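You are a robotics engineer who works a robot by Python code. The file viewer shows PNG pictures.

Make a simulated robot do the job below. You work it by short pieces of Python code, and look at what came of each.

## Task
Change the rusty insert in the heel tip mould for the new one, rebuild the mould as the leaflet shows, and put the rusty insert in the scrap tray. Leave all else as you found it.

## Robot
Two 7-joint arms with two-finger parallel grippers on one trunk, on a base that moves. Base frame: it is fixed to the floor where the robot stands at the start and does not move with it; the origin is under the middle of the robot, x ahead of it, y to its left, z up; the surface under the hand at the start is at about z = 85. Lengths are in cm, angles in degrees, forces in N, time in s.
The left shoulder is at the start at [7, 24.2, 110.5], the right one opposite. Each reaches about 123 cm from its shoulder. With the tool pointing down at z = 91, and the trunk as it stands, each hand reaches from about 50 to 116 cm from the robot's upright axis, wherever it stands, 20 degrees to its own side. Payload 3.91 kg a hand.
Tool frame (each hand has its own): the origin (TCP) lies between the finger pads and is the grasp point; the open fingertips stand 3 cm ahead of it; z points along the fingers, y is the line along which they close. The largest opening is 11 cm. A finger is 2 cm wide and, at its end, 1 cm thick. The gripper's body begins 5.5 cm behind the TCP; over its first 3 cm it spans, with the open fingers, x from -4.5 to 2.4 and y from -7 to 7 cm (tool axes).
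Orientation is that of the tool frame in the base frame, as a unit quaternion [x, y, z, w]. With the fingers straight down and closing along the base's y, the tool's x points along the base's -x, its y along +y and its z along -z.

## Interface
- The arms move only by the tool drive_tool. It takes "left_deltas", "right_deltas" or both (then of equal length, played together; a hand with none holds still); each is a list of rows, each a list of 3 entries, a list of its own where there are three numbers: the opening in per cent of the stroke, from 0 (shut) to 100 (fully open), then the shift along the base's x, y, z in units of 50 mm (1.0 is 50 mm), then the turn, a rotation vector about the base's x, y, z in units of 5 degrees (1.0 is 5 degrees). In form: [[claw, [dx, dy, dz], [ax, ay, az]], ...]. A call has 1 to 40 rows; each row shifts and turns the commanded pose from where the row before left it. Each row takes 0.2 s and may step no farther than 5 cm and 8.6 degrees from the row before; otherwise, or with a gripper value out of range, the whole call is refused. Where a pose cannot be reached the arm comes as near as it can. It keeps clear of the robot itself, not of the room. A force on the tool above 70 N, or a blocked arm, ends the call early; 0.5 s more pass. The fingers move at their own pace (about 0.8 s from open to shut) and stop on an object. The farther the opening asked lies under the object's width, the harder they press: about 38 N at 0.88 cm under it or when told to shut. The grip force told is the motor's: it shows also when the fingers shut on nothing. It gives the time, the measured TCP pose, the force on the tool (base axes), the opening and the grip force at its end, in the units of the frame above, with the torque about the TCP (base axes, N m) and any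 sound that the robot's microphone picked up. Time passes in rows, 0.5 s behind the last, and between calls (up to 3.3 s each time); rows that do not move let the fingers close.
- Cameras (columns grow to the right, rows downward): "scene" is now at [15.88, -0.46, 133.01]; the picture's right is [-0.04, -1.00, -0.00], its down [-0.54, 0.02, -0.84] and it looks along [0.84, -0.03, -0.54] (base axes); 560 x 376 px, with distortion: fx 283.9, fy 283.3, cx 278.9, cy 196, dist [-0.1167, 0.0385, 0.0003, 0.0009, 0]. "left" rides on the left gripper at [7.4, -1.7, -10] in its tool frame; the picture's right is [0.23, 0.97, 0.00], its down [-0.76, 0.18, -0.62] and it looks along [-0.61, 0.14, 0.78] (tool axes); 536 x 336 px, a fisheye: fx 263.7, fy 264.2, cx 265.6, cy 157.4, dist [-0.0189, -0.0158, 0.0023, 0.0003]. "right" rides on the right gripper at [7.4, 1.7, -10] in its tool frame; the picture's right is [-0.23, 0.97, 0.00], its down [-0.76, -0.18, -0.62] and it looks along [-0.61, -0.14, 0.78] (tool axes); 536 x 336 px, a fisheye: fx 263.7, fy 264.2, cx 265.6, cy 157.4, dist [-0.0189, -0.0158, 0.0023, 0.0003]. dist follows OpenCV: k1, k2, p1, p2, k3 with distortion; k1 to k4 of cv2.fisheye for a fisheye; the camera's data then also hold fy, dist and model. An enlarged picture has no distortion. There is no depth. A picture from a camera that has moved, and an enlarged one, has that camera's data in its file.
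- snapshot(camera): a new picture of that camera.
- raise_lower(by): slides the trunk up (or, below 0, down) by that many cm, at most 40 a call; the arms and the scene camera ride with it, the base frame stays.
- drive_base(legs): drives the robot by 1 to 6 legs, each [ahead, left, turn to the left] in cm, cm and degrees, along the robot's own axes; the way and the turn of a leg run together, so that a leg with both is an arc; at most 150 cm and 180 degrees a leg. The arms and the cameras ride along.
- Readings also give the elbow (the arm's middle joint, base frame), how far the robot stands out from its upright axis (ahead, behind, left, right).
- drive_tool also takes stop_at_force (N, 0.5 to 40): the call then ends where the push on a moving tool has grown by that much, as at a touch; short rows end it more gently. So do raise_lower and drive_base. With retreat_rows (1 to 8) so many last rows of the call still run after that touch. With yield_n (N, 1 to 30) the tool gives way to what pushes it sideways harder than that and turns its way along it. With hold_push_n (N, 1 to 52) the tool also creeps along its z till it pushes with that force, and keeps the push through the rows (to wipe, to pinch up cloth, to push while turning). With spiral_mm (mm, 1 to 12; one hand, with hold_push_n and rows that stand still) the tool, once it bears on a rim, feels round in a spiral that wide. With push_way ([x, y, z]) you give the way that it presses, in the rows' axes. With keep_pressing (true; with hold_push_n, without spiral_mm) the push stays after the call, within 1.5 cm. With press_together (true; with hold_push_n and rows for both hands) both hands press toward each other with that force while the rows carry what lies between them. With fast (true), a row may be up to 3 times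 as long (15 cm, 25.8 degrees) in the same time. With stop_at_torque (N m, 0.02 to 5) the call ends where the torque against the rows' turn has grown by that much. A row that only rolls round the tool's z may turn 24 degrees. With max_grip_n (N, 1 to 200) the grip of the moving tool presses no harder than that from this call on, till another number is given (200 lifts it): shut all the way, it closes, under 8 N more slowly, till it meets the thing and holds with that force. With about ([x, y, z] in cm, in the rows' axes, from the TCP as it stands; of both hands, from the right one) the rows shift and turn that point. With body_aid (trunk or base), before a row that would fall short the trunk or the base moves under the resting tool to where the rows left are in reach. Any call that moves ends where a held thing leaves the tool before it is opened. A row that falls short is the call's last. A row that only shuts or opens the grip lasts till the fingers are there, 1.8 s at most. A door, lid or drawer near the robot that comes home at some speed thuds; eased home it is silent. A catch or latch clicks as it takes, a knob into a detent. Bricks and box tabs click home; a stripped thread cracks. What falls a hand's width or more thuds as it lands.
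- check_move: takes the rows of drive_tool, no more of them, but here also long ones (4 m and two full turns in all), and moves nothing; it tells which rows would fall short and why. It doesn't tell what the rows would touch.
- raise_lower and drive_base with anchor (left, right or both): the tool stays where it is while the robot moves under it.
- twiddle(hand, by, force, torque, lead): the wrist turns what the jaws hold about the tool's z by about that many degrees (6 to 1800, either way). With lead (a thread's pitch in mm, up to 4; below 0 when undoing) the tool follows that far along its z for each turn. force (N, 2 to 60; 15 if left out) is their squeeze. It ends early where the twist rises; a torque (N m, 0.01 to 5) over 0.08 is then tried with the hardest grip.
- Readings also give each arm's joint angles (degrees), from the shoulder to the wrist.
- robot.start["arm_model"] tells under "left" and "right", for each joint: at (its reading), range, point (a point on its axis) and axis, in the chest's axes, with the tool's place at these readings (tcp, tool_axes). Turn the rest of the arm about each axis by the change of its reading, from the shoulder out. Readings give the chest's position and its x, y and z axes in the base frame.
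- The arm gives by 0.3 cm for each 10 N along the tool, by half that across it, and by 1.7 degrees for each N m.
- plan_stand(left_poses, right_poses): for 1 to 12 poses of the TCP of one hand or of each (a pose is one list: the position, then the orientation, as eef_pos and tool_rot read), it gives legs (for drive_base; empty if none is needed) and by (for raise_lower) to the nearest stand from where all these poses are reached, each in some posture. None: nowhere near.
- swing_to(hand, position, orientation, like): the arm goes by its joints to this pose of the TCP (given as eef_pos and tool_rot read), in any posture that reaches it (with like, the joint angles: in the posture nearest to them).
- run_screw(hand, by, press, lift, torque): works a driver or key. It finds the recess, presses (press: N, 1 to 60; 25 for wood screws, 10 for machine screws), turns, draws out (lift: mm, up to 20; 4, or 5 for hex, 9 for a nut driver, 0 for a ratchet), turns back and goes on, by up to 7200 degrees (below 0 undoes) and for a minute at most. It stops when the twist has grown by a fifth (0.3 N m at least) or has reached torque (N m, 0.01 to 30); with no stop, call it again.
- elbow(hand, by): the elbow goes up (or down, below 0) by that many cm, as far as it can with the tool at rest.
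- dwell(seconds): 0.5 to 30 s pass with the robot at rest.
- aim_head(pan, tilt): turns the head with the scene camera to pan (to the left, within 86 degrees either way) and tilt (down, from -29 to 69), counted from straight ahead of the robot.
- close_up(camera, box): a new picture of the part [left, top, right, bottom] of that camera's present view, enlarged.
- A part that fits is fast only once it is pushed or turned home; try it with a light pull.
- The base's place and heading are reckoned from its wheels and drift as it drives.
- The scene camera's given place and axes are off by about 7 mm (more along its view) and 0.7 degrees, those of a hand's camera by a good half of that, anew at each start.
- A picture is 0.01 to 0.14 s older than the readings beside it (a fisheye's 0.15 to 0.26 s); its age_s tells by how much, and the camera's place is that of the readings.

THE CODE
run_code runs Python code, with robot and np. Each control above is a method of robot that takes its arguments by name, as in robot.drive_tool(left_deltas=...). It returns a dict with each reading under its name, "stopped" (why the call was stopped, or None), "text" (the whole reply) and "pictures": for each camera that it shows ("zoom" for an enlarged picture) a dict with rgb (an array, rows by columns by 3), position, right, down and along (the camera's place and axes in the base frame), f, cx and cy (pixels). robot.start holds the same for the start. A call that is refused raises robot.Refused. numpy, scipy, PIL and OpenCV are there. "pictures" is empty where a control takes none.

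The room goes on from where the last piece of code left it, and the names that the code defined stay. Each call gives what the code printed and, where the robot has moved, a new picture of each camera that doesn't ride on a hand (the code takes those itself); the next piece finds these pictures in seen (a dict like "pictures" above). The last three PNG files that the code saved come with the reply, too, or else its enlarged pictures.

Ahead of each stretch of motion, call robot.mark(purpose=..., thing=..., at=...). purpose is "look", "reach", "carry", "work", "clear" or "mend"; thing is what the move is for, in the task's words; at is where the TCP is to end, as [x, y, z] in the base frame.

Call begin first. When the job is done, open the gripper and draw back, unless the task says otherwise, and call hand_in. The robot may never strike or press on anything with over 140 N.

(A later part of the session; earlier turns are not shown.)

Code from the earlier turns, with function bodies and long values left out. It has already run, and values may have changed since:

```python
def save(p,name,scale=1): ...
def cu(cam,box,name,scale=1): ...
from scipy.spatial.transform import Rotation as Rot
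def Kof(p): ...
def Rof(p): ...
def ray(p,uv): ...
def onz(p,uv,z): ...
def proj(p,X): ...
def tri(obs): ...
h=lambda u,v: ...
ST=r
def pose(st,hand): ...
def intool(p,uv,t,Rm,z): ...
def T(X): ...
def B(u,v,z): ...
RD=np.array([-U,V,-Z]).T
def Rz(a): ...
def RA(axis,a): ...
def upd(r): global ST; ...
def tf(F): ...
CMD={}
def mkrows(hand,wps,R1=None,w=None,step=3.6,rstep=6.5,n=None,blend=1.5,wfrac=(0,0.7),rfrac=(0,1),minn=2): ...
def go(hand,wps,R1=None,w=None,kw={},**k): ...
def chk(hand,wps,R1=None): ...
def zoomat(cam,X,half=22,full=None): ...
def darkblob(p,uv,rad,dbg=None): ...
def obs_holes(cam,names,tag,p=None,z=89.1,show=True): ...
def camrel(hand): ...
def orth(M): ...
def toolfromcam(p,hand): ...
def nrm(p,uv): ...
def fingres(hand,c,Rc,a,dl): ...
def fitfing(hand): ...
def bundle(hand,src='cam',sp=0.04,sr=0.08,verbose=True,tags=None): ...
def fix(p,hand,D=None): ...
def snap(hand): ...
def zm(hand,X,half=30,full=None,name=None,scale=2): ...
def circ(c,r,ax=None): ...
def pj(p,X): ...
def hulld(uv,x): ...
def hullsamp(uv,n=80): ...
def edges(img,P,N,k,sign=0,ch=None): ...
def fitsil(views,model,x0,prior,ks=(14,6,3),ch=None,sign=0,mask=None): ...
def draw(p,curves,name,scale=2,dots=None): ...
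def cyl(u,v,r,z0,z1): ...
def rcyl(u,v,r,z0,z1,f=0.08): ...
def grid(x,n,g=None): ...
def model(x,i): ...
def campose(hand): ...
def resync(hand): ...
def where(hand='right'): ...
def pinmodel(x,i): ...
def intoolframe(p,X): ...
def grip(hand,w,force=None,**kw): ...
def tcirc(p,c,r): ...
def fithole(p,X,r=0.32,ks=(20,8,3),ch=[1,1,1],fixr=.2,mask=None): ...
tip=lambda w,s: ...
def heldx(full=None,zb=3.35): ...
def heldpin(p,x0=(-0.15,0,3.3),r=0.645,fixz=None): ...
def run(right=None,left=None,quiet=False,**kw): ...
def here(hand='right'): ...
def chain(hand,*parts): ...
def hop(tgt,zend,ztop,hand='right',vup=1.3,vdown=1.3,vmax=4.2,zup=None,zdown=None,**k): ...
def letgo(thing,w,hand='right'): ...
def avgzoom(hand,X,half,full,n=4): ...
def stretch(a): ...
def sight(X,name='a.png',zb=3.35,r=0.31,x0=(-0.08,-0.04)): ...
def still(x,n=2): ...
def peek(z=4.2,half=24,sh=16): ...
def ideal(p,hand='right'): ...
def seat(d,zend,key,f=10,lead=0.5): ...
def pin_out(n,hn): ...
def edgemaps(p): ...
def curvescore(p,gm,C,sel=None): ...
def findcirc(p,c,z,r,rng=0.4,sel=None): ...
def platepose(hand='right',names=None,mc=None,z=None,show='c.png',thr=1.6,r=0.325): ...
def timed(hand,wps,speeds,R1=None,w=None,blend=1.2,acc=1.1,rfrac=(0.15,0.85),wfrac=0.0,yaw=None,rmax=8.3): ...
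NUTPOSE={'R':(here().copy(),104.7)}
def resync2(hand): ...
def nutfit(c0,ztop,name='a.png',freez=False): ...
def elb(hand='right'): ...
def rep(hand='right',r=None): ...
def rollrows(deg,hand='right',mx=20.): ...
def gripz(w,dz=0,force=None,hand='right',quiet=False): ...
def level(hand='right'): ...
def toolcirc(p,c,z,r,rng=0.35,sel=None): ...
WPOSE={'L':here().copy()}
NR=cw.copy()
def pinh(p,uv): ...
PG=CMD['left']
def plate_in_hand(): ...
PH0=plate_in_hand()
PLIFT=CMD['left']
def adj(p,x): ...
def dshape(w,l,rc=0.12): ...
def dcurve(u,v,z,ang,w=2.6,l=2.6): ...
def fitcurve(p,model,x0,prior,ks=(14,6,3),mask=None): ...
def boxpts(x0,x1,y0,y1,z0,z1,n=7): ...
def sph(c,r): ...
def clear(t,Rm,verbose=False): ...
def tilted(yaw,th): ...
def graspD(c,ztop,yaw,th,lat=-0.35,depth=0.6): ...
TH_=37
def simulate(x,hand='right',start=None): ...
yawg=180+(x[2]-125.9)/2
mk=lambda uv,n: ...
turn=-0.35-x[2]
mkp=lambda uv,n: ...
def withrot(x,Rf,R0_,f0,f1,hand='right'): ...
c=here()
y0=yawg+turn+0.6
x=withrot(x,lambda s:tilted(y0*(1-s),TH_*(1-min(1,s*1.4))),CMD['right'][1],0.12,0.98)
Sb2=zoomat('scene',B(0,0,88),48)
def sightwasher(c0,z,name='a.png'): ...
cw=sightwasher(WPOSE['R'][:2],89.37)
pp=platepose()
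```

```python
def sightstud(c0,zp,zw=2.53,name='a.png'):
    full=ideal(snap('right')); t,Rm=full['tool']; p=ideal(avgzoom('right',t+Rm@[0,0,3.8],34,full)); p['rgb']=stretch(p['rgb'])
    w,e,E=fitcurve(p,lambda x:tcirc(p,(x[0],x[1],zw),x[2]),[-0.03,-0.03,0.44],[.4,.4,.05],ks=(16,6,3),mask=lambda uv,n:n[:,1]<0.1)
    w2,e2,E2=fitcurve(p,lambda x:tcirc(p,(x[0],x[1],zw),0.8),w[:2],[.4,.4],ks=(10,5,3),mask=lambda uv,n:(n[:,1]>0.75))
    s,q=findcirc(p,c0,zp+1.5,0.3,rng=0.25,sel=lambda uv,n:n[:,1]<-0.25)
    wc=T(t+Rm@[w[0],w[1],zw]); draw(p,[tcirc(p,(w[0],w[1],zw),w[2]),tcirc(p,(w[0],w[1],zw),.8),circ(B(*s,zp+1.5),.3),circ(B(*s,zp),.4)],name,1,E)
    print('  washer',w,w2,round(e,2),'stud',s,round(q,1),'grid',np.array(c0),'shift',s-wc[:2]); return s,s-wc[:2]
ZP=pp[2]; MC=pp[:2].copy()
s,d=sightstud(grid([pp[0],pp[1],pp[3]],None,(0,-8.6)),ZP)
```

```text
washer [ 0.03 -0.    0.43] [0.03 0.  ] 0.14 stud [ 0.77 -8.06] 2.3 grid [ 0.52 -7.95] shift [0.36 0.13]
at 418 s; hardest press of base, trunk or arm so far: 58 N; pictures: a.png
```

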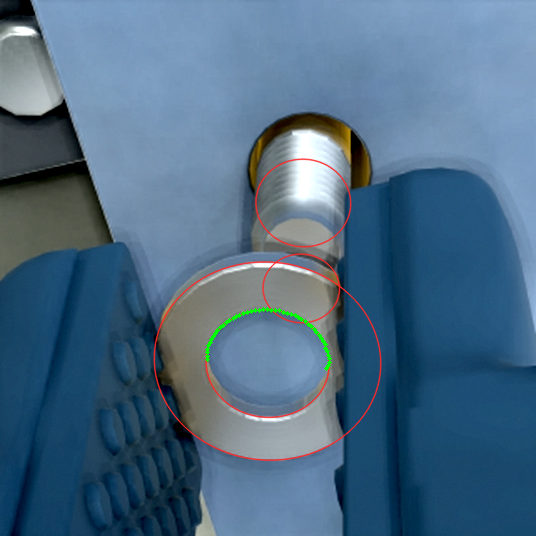

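```python
def sightstud(c0,zp,zw=2.53,name='a.png'):
    full=ideal(snap('right')); t,Rm=full['tool']; p=ideal(avgzoom('right',t+Rm@[0,0,3.8],34,full)); p['rgb']=stretch(p['rgb'])
    w,e,E=fitcurve(p,lambda x:tcirc(p,(x[0],x[1],zw),x[2]),[0.0,-0.0,0.43],[.4,.4,.05],ks=(16,6,3),mask=lambda uv,n:n[:,1]<0.1)
    hull=pj(p,np.vstack([tcirc(p,(w[0],w[1],zw),.8),tcirc(p,(w[0],w[1],zw+.2),.8)]))
    s,q=findcirc(p,c0,zp+1.5,0.3,rng=0.15,sel=lambda uv,n:(n[:,1]<-0.2)&(hulld(hull,uv)>14))
    sb,q2=findcirc(p,c0,zp,0.4,rng=0.15,sel=lambda uv,n:(n[:,1]<-0.3))
    wc=T(t+Rm@[w[0],w[1],zw]); draw(p,[tcirc(p,(w[0],w[1],zw),w[2]),tcirc(p,(w[0],w[1],zw),.8),circ(B(*s,zp+1.5),.3),circ(B(*s,zp),.4)],name,1,E)
    print('  washer',w,round(e,2),'stud',s,round(q,1),'base',sb,'grid',np.array(c0),'shift',s-wc[:2]); return s,s-wc[:2]
s,d=sightstud(grid([pp[0],pp[1],pp[3]],None,(0,-8.6)),ZP)
```

```text
washer [-0.01  0.01  0.48] 0.45 stud [ 0.48 -7.99] 2.7 base [ 0.52 -7.99] grid [ 0.52 -7.95] shift [0.02 0.2 ]
at 418 s; hardest press of base, trunk or arm so far: 58 N; pictures: a.png
```

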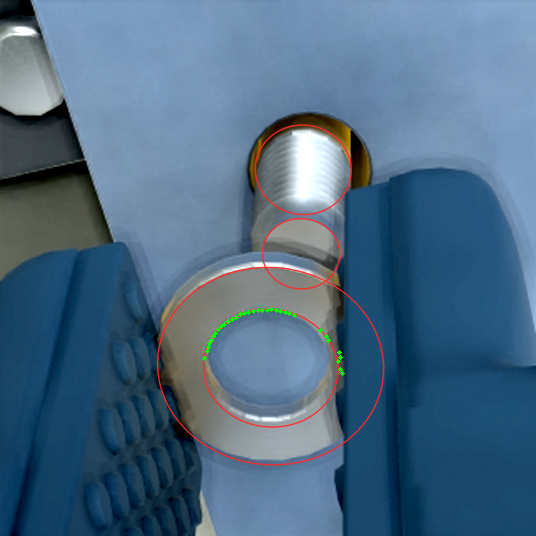

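```python
def sightstud(c0,zp,zw=2.53,name='a.png'):
    full=ideal(snap('right')); t,Rm=full['tool']; p=ideal(avgzoom('right',t+Rm@[0,0,3.8],34,full)); p['rgb']=stretch(p['rgb'])
    w,e=toolcirc(p,(0,0),zw,0.43,rng=0.2,sel=lambda uv,n:(n[:,1]<-0.1)&(n[:,0]<0.8))
    hull=pj(p,np.vstack([tcirc(p,(w[0],w[1],zw),.8),tcirc(p,(w[0],w[1],zw+.2),.8)]))
    s,q=findcirc(p,c0,zp+1.5,0.3,rng=0.15,sel=lambda uv,n:(n[:,1]<-0.2)&(hulld(hull,uv)>14))
    sb,q2=findcirc(p,c0,zp,0.4,rng=0.15,sel=lambda uv,n:(n[:,1]<-0.3))
    wc=T(t+Rm@[w[0],w[1],zw]); draw(p,[tcirc(p,(w[0],w[1],zw),.43),tcirc(p,(w[0],w[1],zw),.8),circ(B(*s,zp+1.5),.3),circ(B(*s,zp),.4)],name,1)
    print('  washer',w,round(e,2),'stud',s,round(q,1),'base',sb,'grid',np.array(c0),'shift',s-wc[:2]); return s,s-wc[:2]
s,d=sightstud(grid([pp[0],pp[1],pp[3]],None,(0,-8.6)),ZP); STUD={'R':s}
tg=here()[:2]+d+[0.015,0]
r=run(right=timed('right',[B(*tg,95.0),B(*tg,ZP+3.12)],[0.35,0.35],blend=0.2),stop_at_force=3)
p=peek(3,30,12)
```

```text
washer [ 0.04 -0.  ] 10.65 stud [ 0.48 -7.99] 2.7 base [ 0.52 -7.99] grid [ 0.52 -7.95] shift [0.08 0.2 ]
right T [ 0.33 -8.13 93.82] cmd [ 0.52 -8.   93.8 ] yaw -0.1 lean [0.21 0.09] F [ 0.14 -0.14  1.3 ] M [-0.    0.01  0.03] w 1.43 g 15.2 elb 114 j7 109.2 stopped in row 7 (right hand): the force on the tool changed by as much as was asked; the
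at 420 s; hardest press of base, trunk or arm so far: 58 N; pictures: scene, a.png, b.png
```

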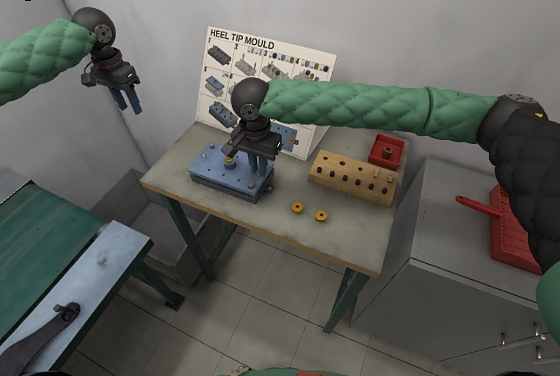

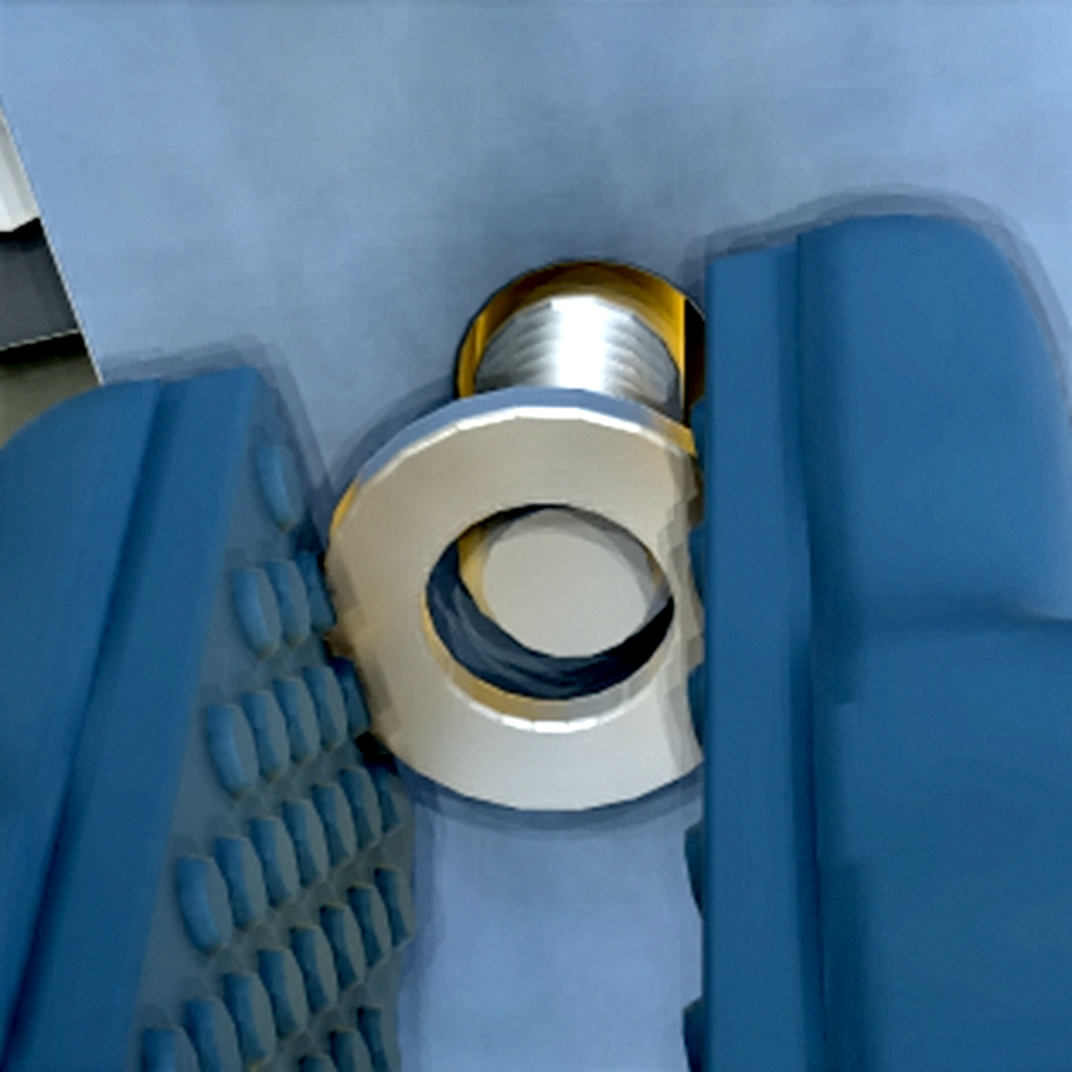

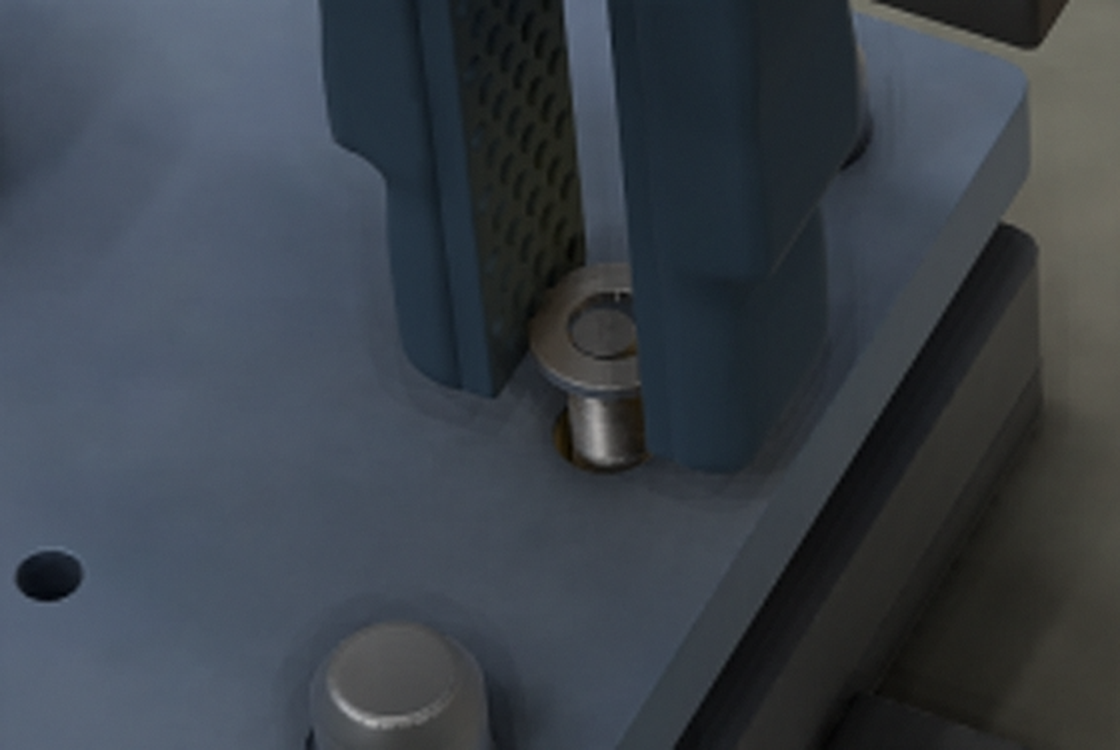

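```python
t,Rm=p['tool']
a=intool(p,h(567,582),t,Rm,here()[2]-ZP-1.5); b=intool(p,h(549,615),t,Rm,2.5); print(a,b)
d=np.array([-(a[0]-b[0]),a[1]-b[1]])*0.85; print(d)
tg=here()[:2]+d
r=run(right=timed('right',[B(*tg,here()[2]),B(*tg,ZP+3.12)],[0.15,0.25],blend=0.03),stop_at_force=4)
p=peek(3,30,12)
```

```text
[0.19 0.11 2.44] [0.05 0.01 2.5 ]
[-0.12  0.09]
right T [ 0.31 -8.01 93.81] cmd [ 0.42 -7.93 93.75] yaw -0.1 lean [0.21 0.09] F [-0.14 -0.29 -0.4 ] M [-0.04 -0.02  0.  ] w 1.43 g 14.8 elb 114 j7 109.3 stopped in row 3 (right hand): the force on the tool changed by as much as was asked; the
at 421 s; hardest press of base, trunk or arm so far: 58 N; pictures: scene, a.png, b.png
```

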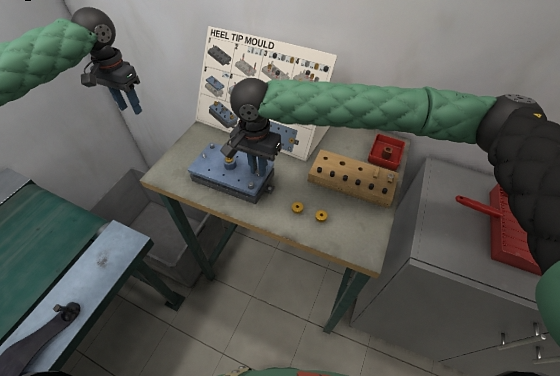

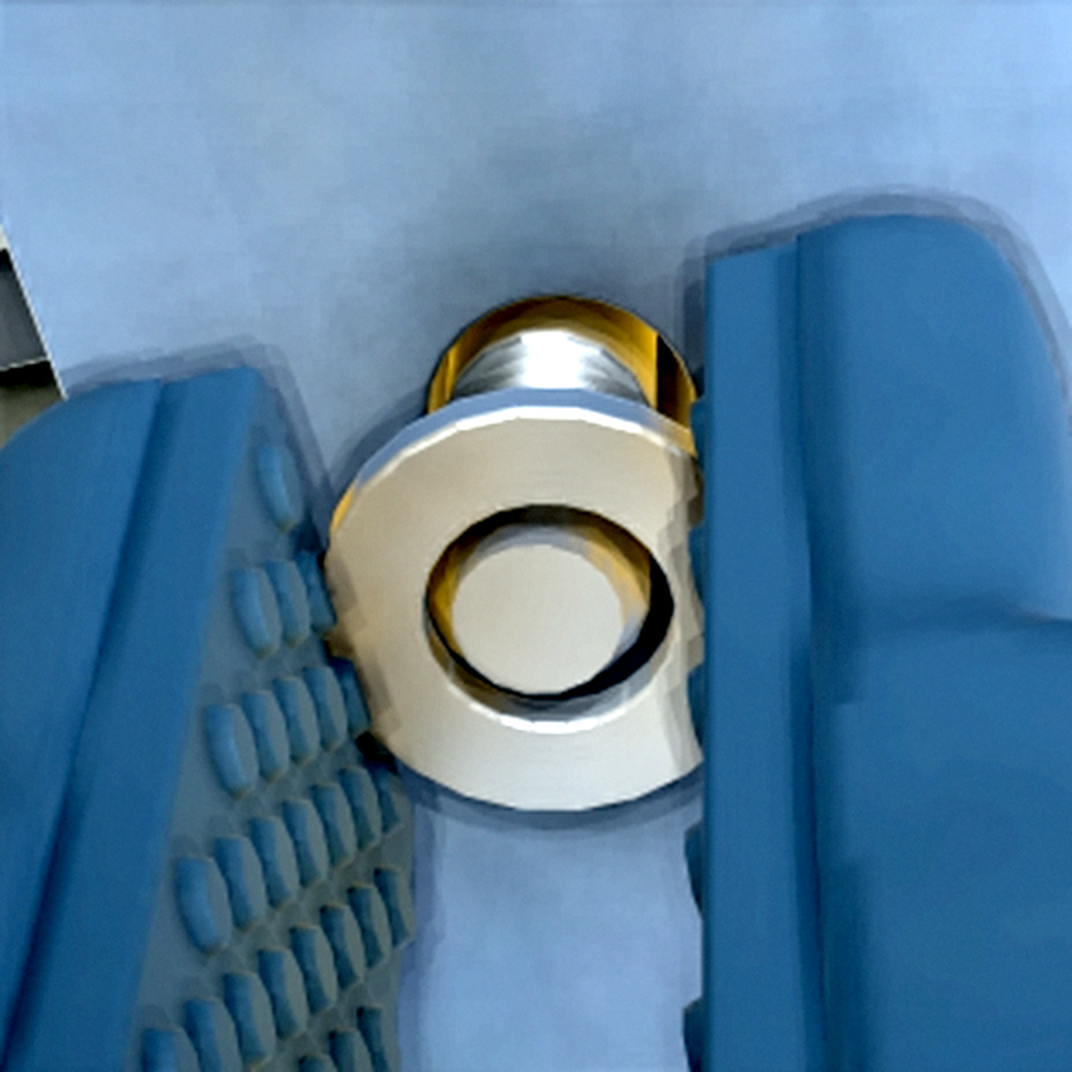

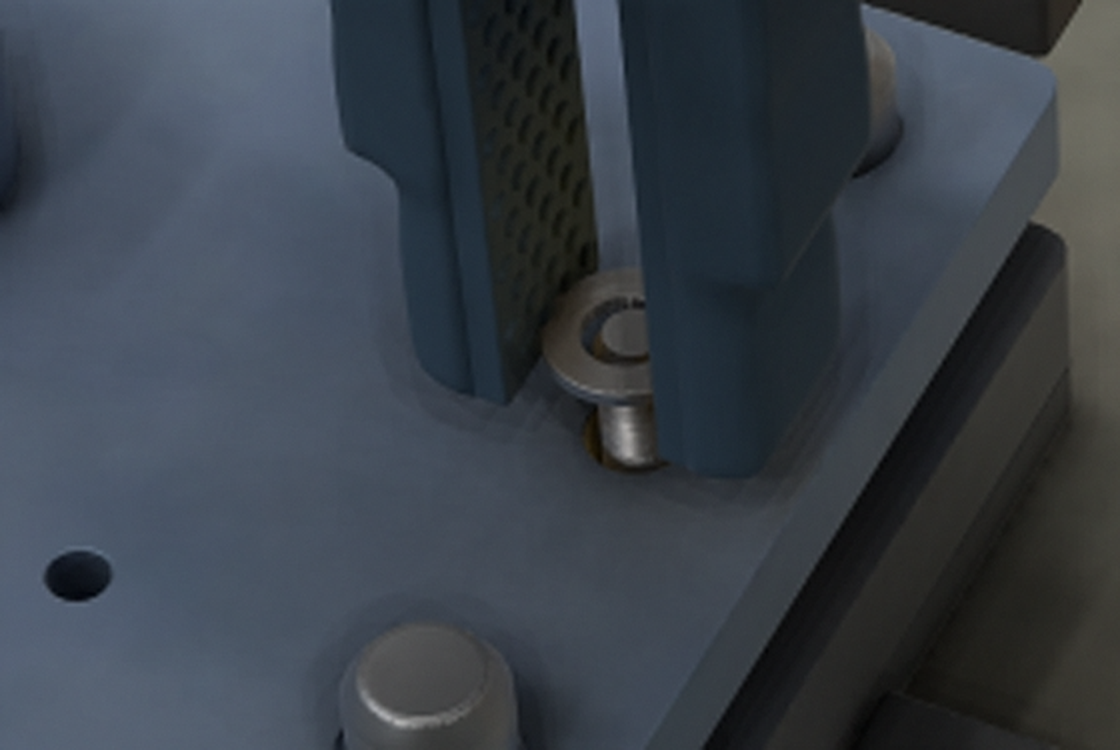

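```python
t,Rm=p['tool']
a=intool(p,h(537,618),t,Rm,2.48); b=intool(p,h(549,615),t,Rm,2.5); print(a,b)
d=np.array([-(a[0]-b[0]),a[1]-b[1]]); print(d)
tg=here()[:2]+d
r=run(right=timed('right',[B(*tg,here()[2]),B(*tg,ZP+3.12)],[0.15,0.25],blend=0.02),stop_at_force=7)
p=peek(3,30,12)
```

```text
[ 0.06 -0.03  2.48] [0.05 0.01 2.5 ]
[-0.01 -0.04]
right T [ 0.32 -8.01 93.05] cmd [ 0.41 -7.97 92.98] yaw -0.1 lean [0.21 0.09] F [ 0.66 -0.91 -0.1 ] M [0.01 0.01 0.  ] w 1.43 g 15.2 elb 113 j7 109.1
at 422 s; hardest press of base, trunk or arm so far: 58 N; pictures: scene, a.png, b.png
```

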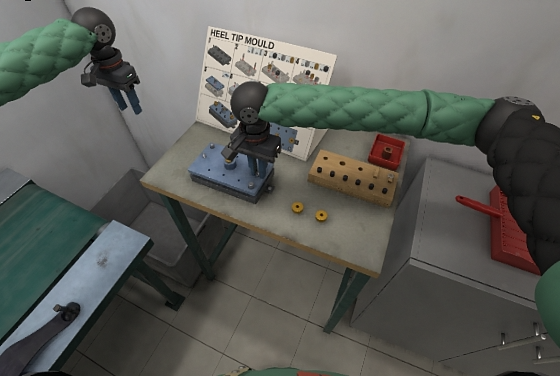

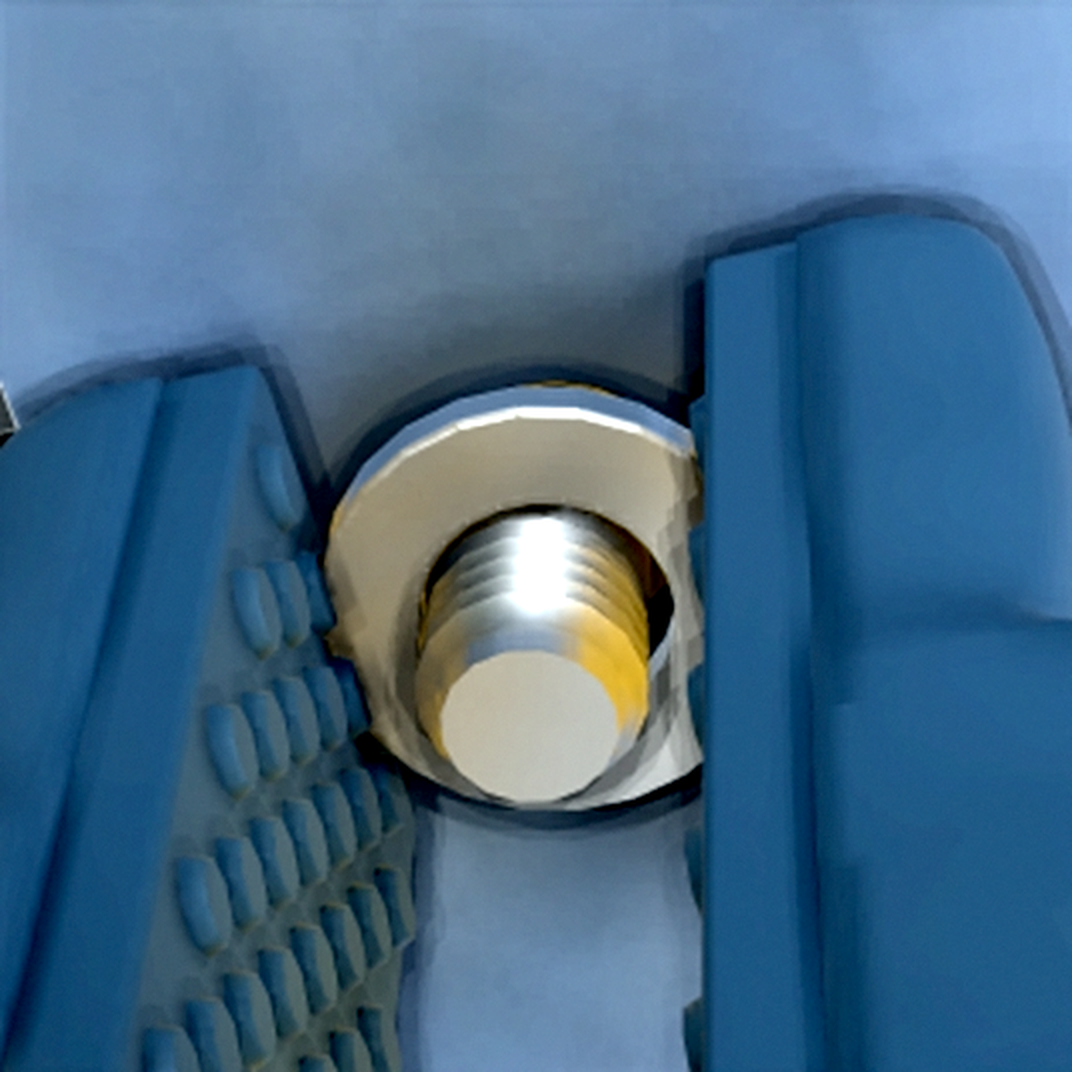

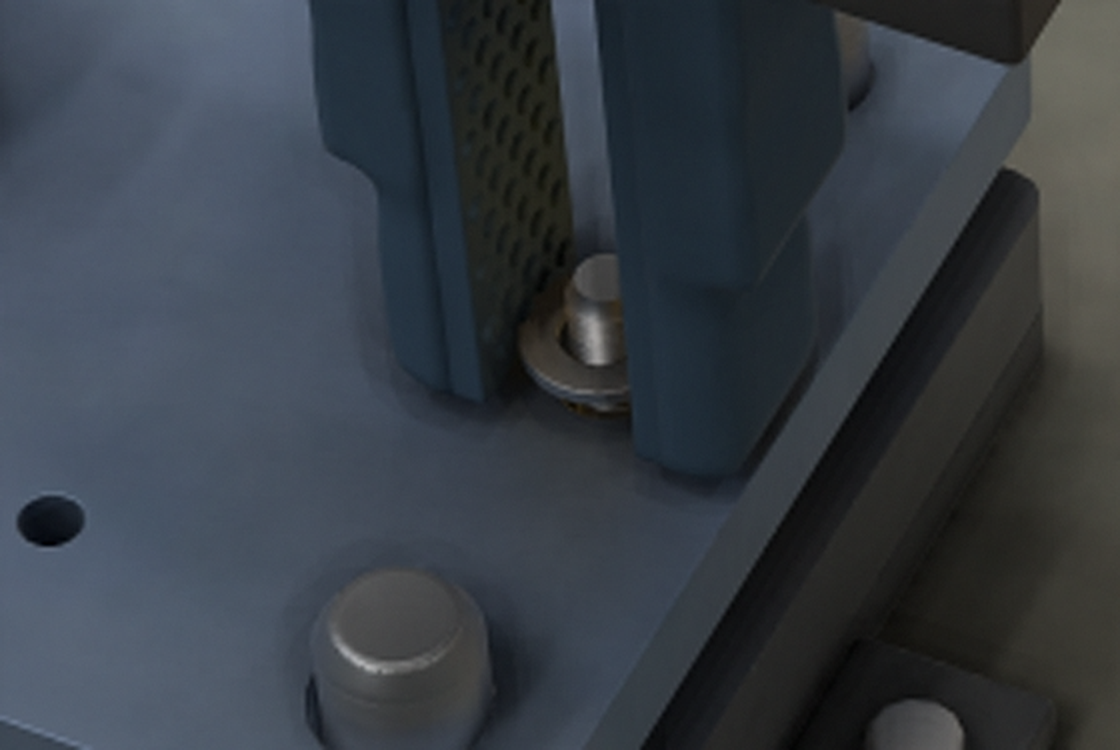

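```python
STUD['R']=here()[:2]+[-0.04,0]
letgo('right washer',2.5)
robot.mark(purpose='reach',thing='left washer',at=B(*WPOSE['L'][:2],91.9).tolist())
run(right=still(hop(WPOSE['L'][:2]+[0.1,0.1],95.2,96.8,zup=95,zdown=95.6,vup=1.0,vdown=1.0),2))
save(zoomat('scene',B(*STUD['R'],90.2),12),'b.png',2)
cw=sightwasher(WPOSE['L'][:2]+[0.1,0.1],89.37,'c.png')
run(right=timed('right',[B(*cw,94.4),B(*cw,91.9)],[0.9,0.9],blend=0.3))
gripz(0,force=15); assert 1.3<ST['right_width']<1.6
NLc=STUD['R']+[0.1,17.2]
robot.mark(purpose='carry',thing='left washer',at=B(*NLc,93).tolist())
run(right=still(hop(NLc,95.2,97.3,zup=94,zdown=96.3,vup=0.9,vdown=0.7,vmax=4.2),4)); where()
pp=platepose(show=None)
ZP=pp[2]
s,d=sightstud(grid([pp[0],pp[1],pp[3]],None,(0,8.6)),ZP-0.05,zw=2.48)
```

```text
right T [ 0.29 -7.93 92.87] cmd [ 0.41 -7.97 92.98] yaw -0.1 lean [ 0.26 -0.02] F [ 0.02 -0.99  0.2 ] M [ 0.02 -0.02  0.  ] w 2.55 g 0.0 elb 113 j7 109.0  
right T [ 14.82 -40.23  95.2 ] cmd [ 14.9  -40.38  95.2 ] yaw -0.1 lean [ 0.15 -0.06] F [ 0.08 -0.21  0.2 ] M [-0.01 -0.03 -0.03] w 2.55 g 0.1 elb 119 j7 82.8  
  washer [ 14.87 -40.34] 0.25
right T [ 14.79 -40.34  91.78] cmd [ 14.87 -40.34  91.9 ] yaw -0.1 lean [ 0.15 -0.06] F [-0.14 -0.   -0.4 ] M [-0.01 -0.    0.02] w 2.55 g 0.1 elb 118 j7 82.6  
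right T [ 14.81 -40.34  91.84] cmd [ 14.87 -40.34  91.9 ] yaw -0.1 lean [ 0.09 -0.21] F [-0.18 -1.35  0.7 ] M [-0.06  0.06  0.02] w 1.45 g 14.6 elb 118 j7 82.7  
right T [ 0.39  9.22 95.16] cmd [ 0.47  9.23 95.2 ] yaw -0.1 lean [0.27 0.24] F [-0.56 -0.15 -0.3 ] M [ 0.02  0.04 -0.02] w 1.44 g 13.7 elb 115 j7 105.8  
  cam [ 0.55  9.22 95.12] [ 0.26 -0.21 -0.24] cam-cmd [ 0.08 -0.02 -0.08] eef-cam [-0.16 -0.    0.04]
  plate [ 0.49  0.55 89.82 -0.34] ['pFR', 'pFM', 'pFL', 'pBR', 'pBM'] res [0.59 0.14 0.29 0.18 0.51]
  washer [-0.  0.] 17.89 stud [0.43 9.31] 1.6 base [0.59 9.09] grid [0.54 9.15] shift [-0.05  0.06]
at 435 s; hardest press of base, trunk or arm so far: 58 N; pictures: scene, b.png, c.png, a.png
```

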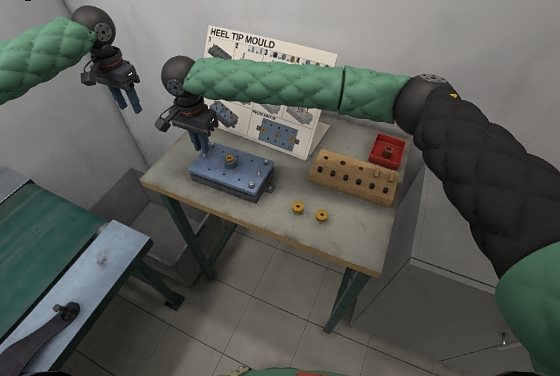

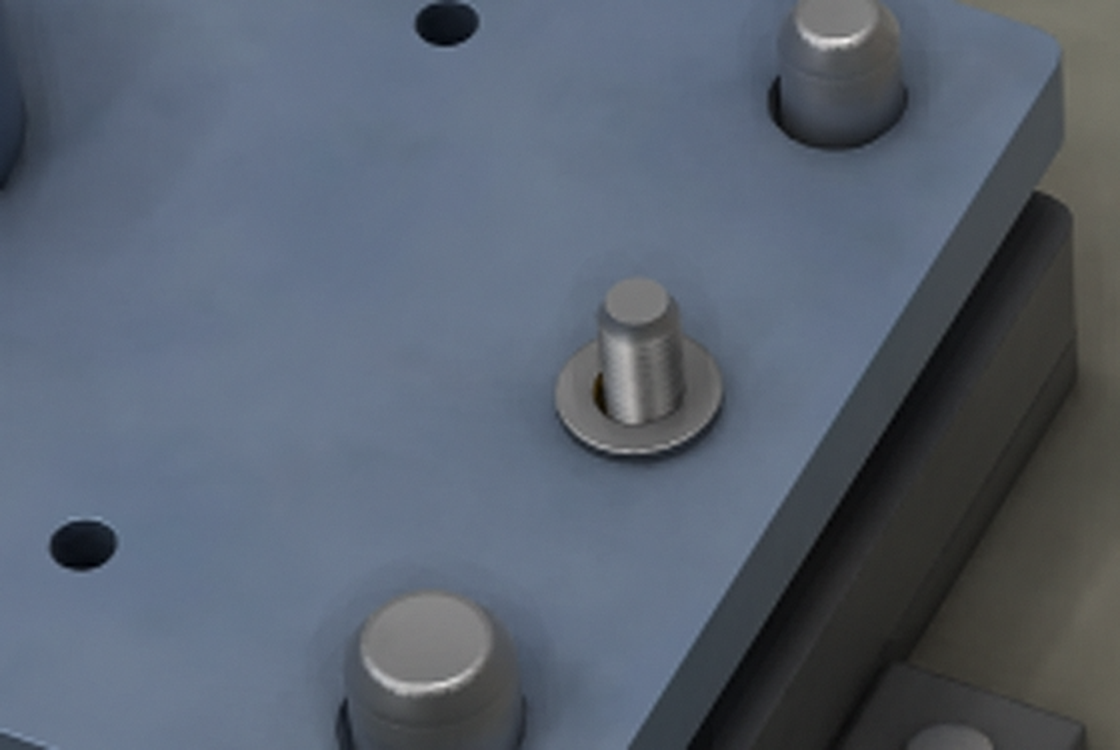

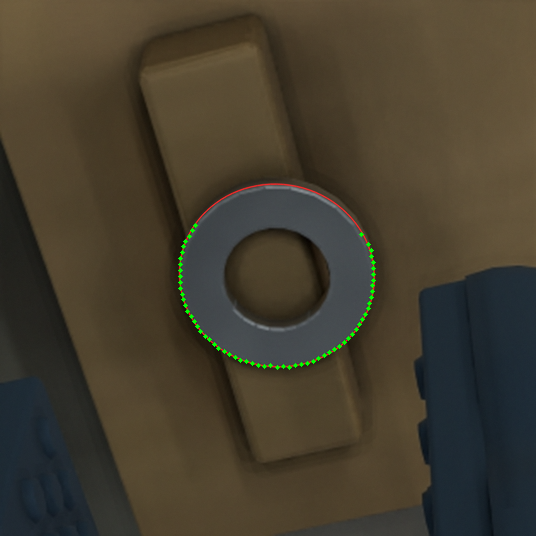

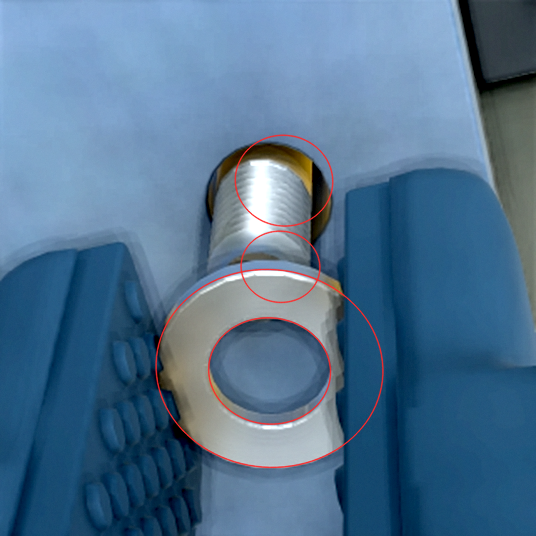

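```python
tg=here()[:2]+[0.0,-0.14]
run(right=still(timed('right',[B(*tg,94.2)],[0.35]),2))
def through(name='a.png'):
    full=ideal(snap('right')); t,Rm=full['tool']; p=ideal(avgzoom('right',t+Rm@[0,0,3.0],30,full)); p['rgb']=stretch(p['rgb'])
    w,e=toolcirc(p,(0,0),2.48,0.43,rng=0.15,sel=lambda uv,n:(n[:,1]<-0.1)&(n[:,0]<0.8))
    hole=pj(p,tcirc(p,(w[0],w[1],2.48),.43)); zs=here()[2]-ZP-1.45
    s,q=toolcirc(p,w,zs,0.3,rng=0.2,sel=lambda uv,n:hulld(hole,uv)<-5)
    draw(p,[tcirc(p,(w[0],w[1],2.48),.43),tcirc(p,(s[0],s[1],zs),.3)],name,2); d=np.array([-(s[0]-w[0]),s[1]-w[1]]); print(w,s,q,d); return d
d=through()
```

```text
right T [ 0.4   9.07 94.25] cmd [ 0.47  9.09 94.2 ] yaw -0.1 lean [0.27 0.24] F [ 0.   -0.14  0.4 ] M [ 0.02 -0.01 -0.01] w 1.44 g 14.3 elb 114 j7 105.7  
[-0. -0.] [0.05 0.08] 15.96071292490564 [-0.05  0.08]
at 436 s; hardest press of base, trunk or arm so far: 58 N; pictures: scene, a.png
```

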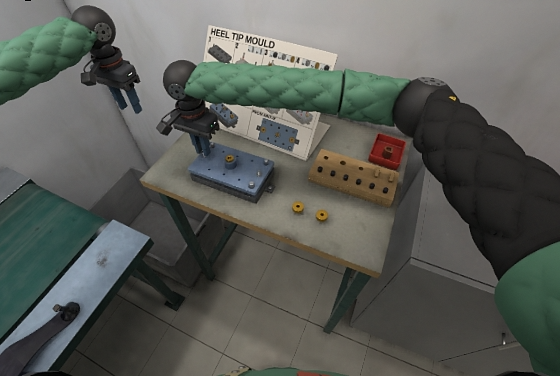

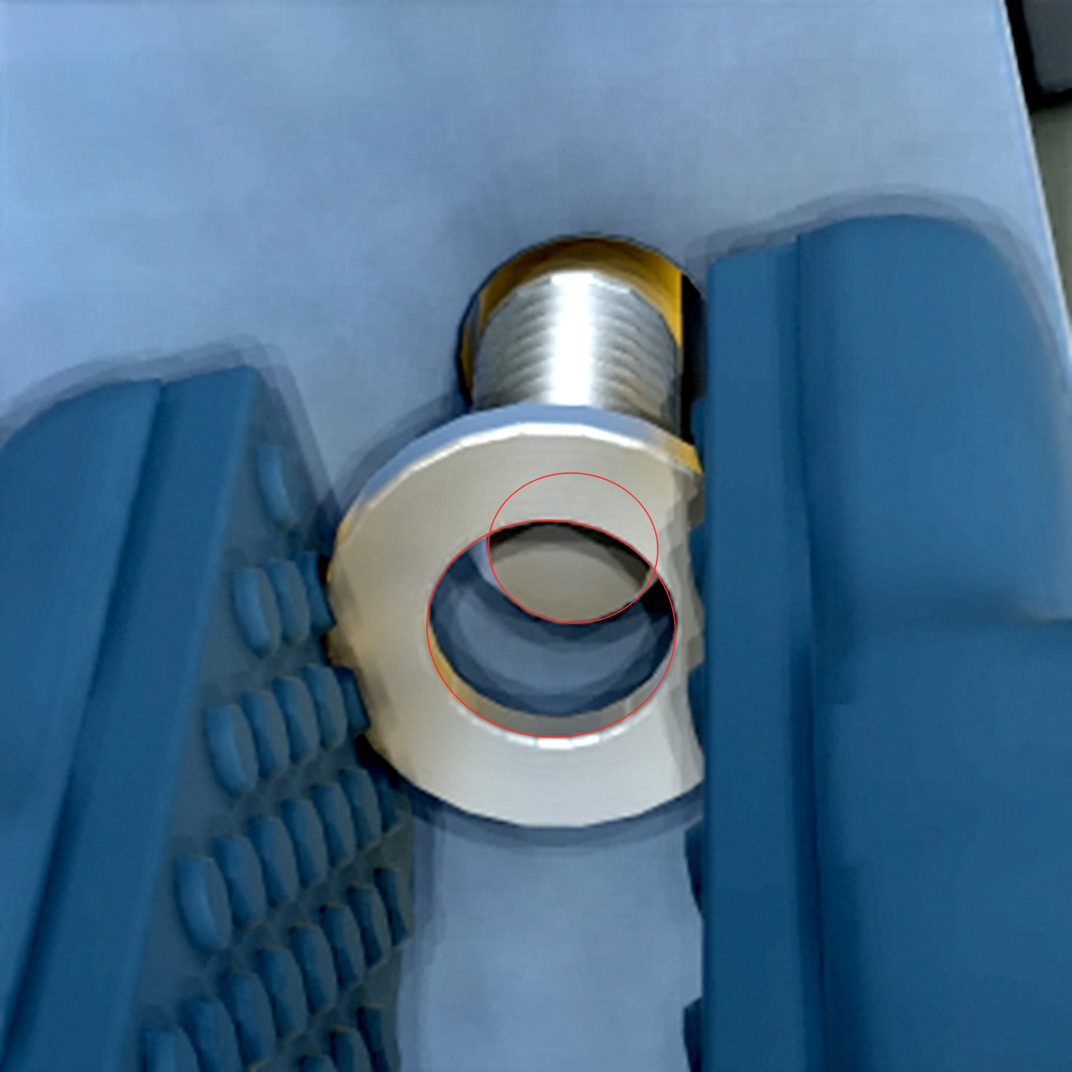

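```python
tg=here()[:2]+d*0.8
r=run(right=timed('right',[B(*tg,94.15),B(*tg,ZP+3.12)],[0.15,0.25],blend=0.03),stop_at_force=7)
p=peek(3,30,12)
```

```text
right T [ 0.41  9.22 93.02] cmd [ 0.43  9.16 92.94] yaw -0.1 lean [0.27 0.24] F [ 0.98  0.44 -0.1 ] M [-0.02 -0.01  0.02] w 1.44 g 13.7 elb 114 j7 105.5
at 438 s; hardest press of base, trunk or arm so far: 58 N; pictures: scene, a.png, b.png
```

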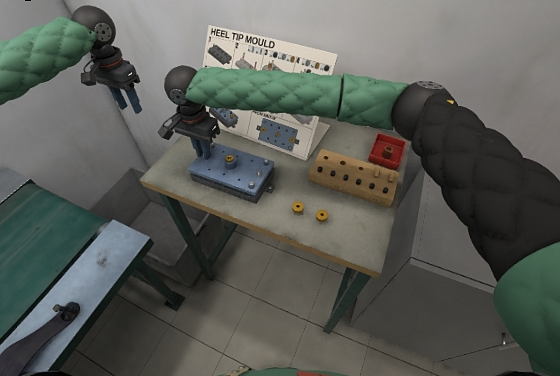

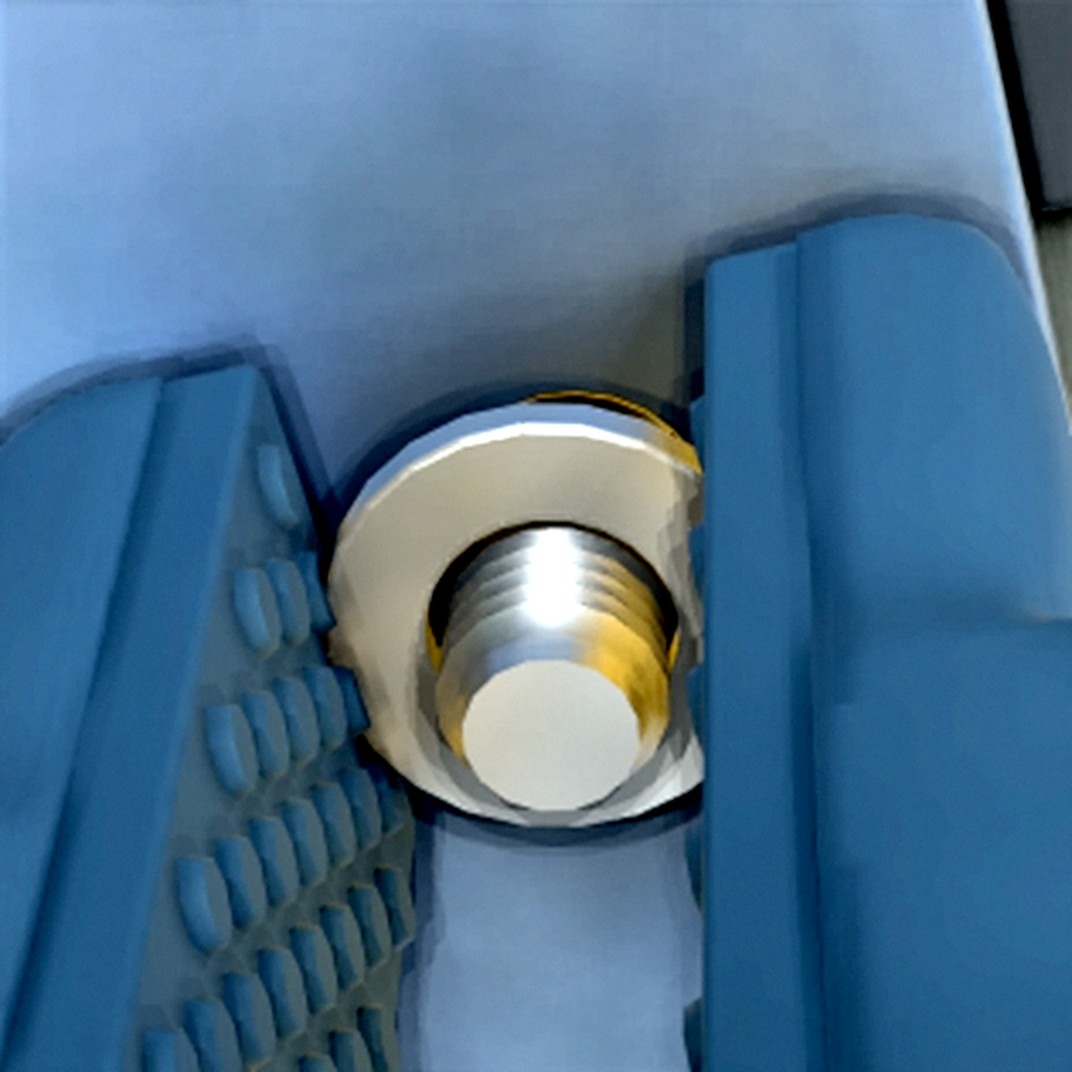

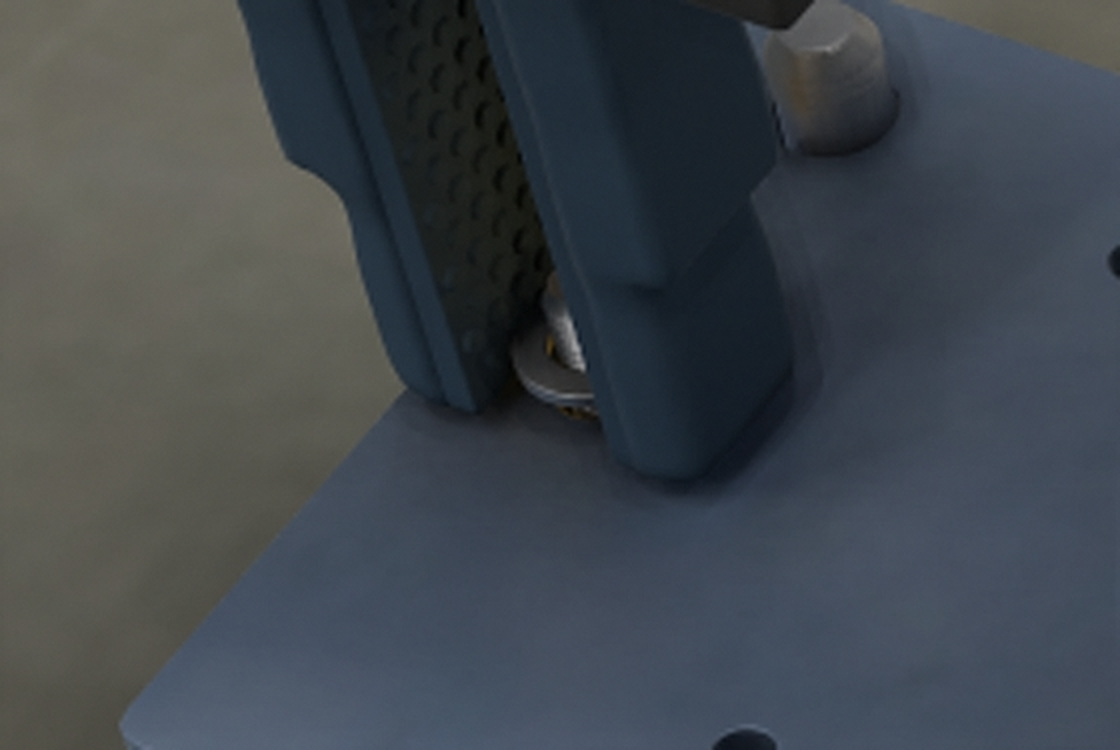

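```python
STUD['L']=here()[:2].copy()
letgo('left washer',2.5)
nl=NUTPOSE['L'][0]
robot.mark(purpose='reach',thing='left thumb nut',at=B(*nl).tolist())
run(right=still(hop(nl[:2],91.6,97.3,zup=95,zdown=94,vup=1.0,vdown=1.1,yaw=125,rfrac=(0.08,0.9),w=3.9,wfrac=0.3),3)); where()
save(zoomat('scene',B(0.5,0,90),45),'b.png',2)
x=nutfit(nl[:2],86.95,freez=True)
```

```text
right T [ 0.4   9.15 92.89] cmd [ 0.43  9.16 92.94] yaw -0.1 lean [0.27 0.24] F [ 0.   -0.14 -0.3 ] M [ 0.02 -0.01 -0.04] w 2.55 g 0.0 elb 113 j7 105.4  
right T [ -3.11 -20.47  91.49] cmd [ -3.  -20.5  91.6] yaw 124.8 lean [-0.23  0.02] F [ 0.42  0.01 -0.1 ] M [ 0.03 -0.01  0.  ] w 3.92 g 0.1 elb 117 j7 -11.5  
  cam [ -3.   -20.59  91.56] [  0.22   0.21 124.77] cam-cmd [ 0.   -0.09 -0.04] eef-cam [-0.12  0.12 -0.07]
  nut [ -3.04 -20.41  26.27  86.82] 0.44 bore [ -3.02 -20.5 ]
at 444 s; hardest press of base, trunk or arm so far: 58 N; pictures: scene, b.png, a.png
```

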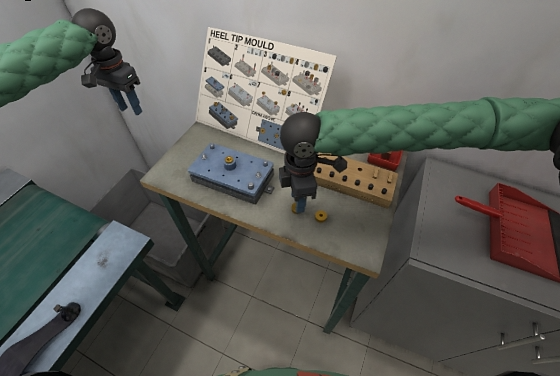

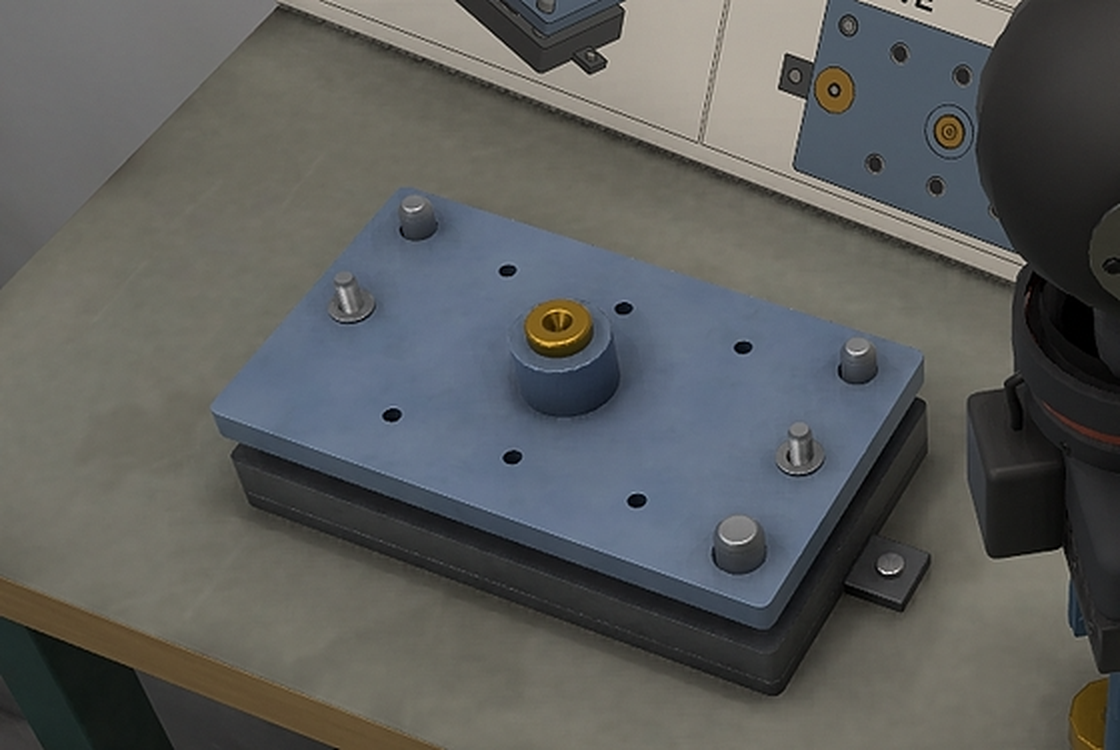

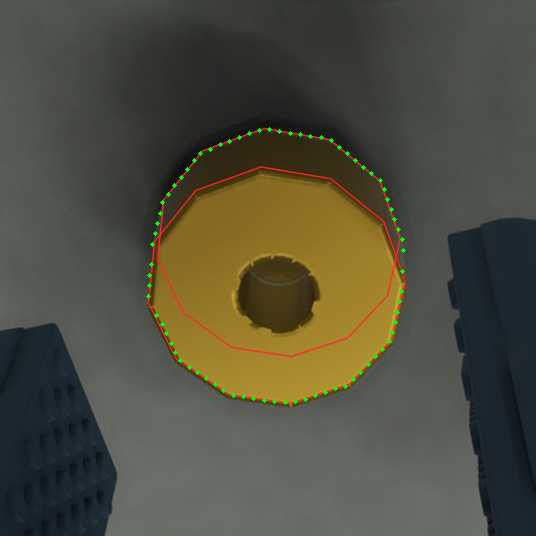

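```python
run(right=timed('right',[B(-3.02,-20.48,90.8),B(-3.02,-20.48,88.65)],[0.9,0.9],yaw=6,rfrac=(0,0.6),blend=0.3))
gripz(0,force=25)
robot.mark(purpose='carry',thing='left thumb nut',at=B(*STUD['L'],94.0).tolist())
run(right=still(hop(STUD['L'],96.6,98.2,zup=94,zdown=97.2,vup=1.1,vdown=0.7,yaw=100,rfrac=(0.08,0.92)),4)); where(); elb()
pp=platepose()
p=peek(4.5,60,14)
```

```text
right T [ -3.11 -20.5   88.64] cmd [ -3.02 -20.48  88.65] yaw 130.8 lean [-0.24 -0.45] F [ 0.29 -0.28 -0.9 ] M [-0.02  0.02  0.02] w 3.92 g 0.1 elb 117 j7 -17.7  
right T [ -3.1  -20.54  88.62] cmd [ -3.02 -20.48  88.65] yaw 130.8 lean [-0.11  0.  ] F [-0.64  0.06  0.2 ] M [-0.01 -0.02  0.02] w 2.8 g 22.2 elb 117 j7 -17.8  
right T [ 0.32  9.23 96.52] cmd [ 0.43  9.16 96.6 ] yaw -129.2 lean [-0.08 -0.09] F [0.06 0.64 1.2 ] M [ 0.01  0.01 -0.04] w 2.8 g 22.3 elb 123 j7 -123.7  
  cam [ 0.59  9.13 96.58] [  -0.05   -0.12 -129.3 ] cam-cmd [ 0.16 -0.03 -0.02] eef-cam [-0.27  0.1  -0.06]
   elbow [ 10.26 -40.2  122.6 ] [86.3, 7.2, -96.4, 90.0, 85.8, -82.9, -123.7]
  plate [ 0.4   0.58 89.86 -0.33] ['pFL', 'pBR', 'pBM', 'pBL'] res [0.44 0.21 0.21 0.36]
at 452 s; hardest press of base, trunk or arm so far: 58 N; pictures: scene, c.png, a.png, b.png
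```

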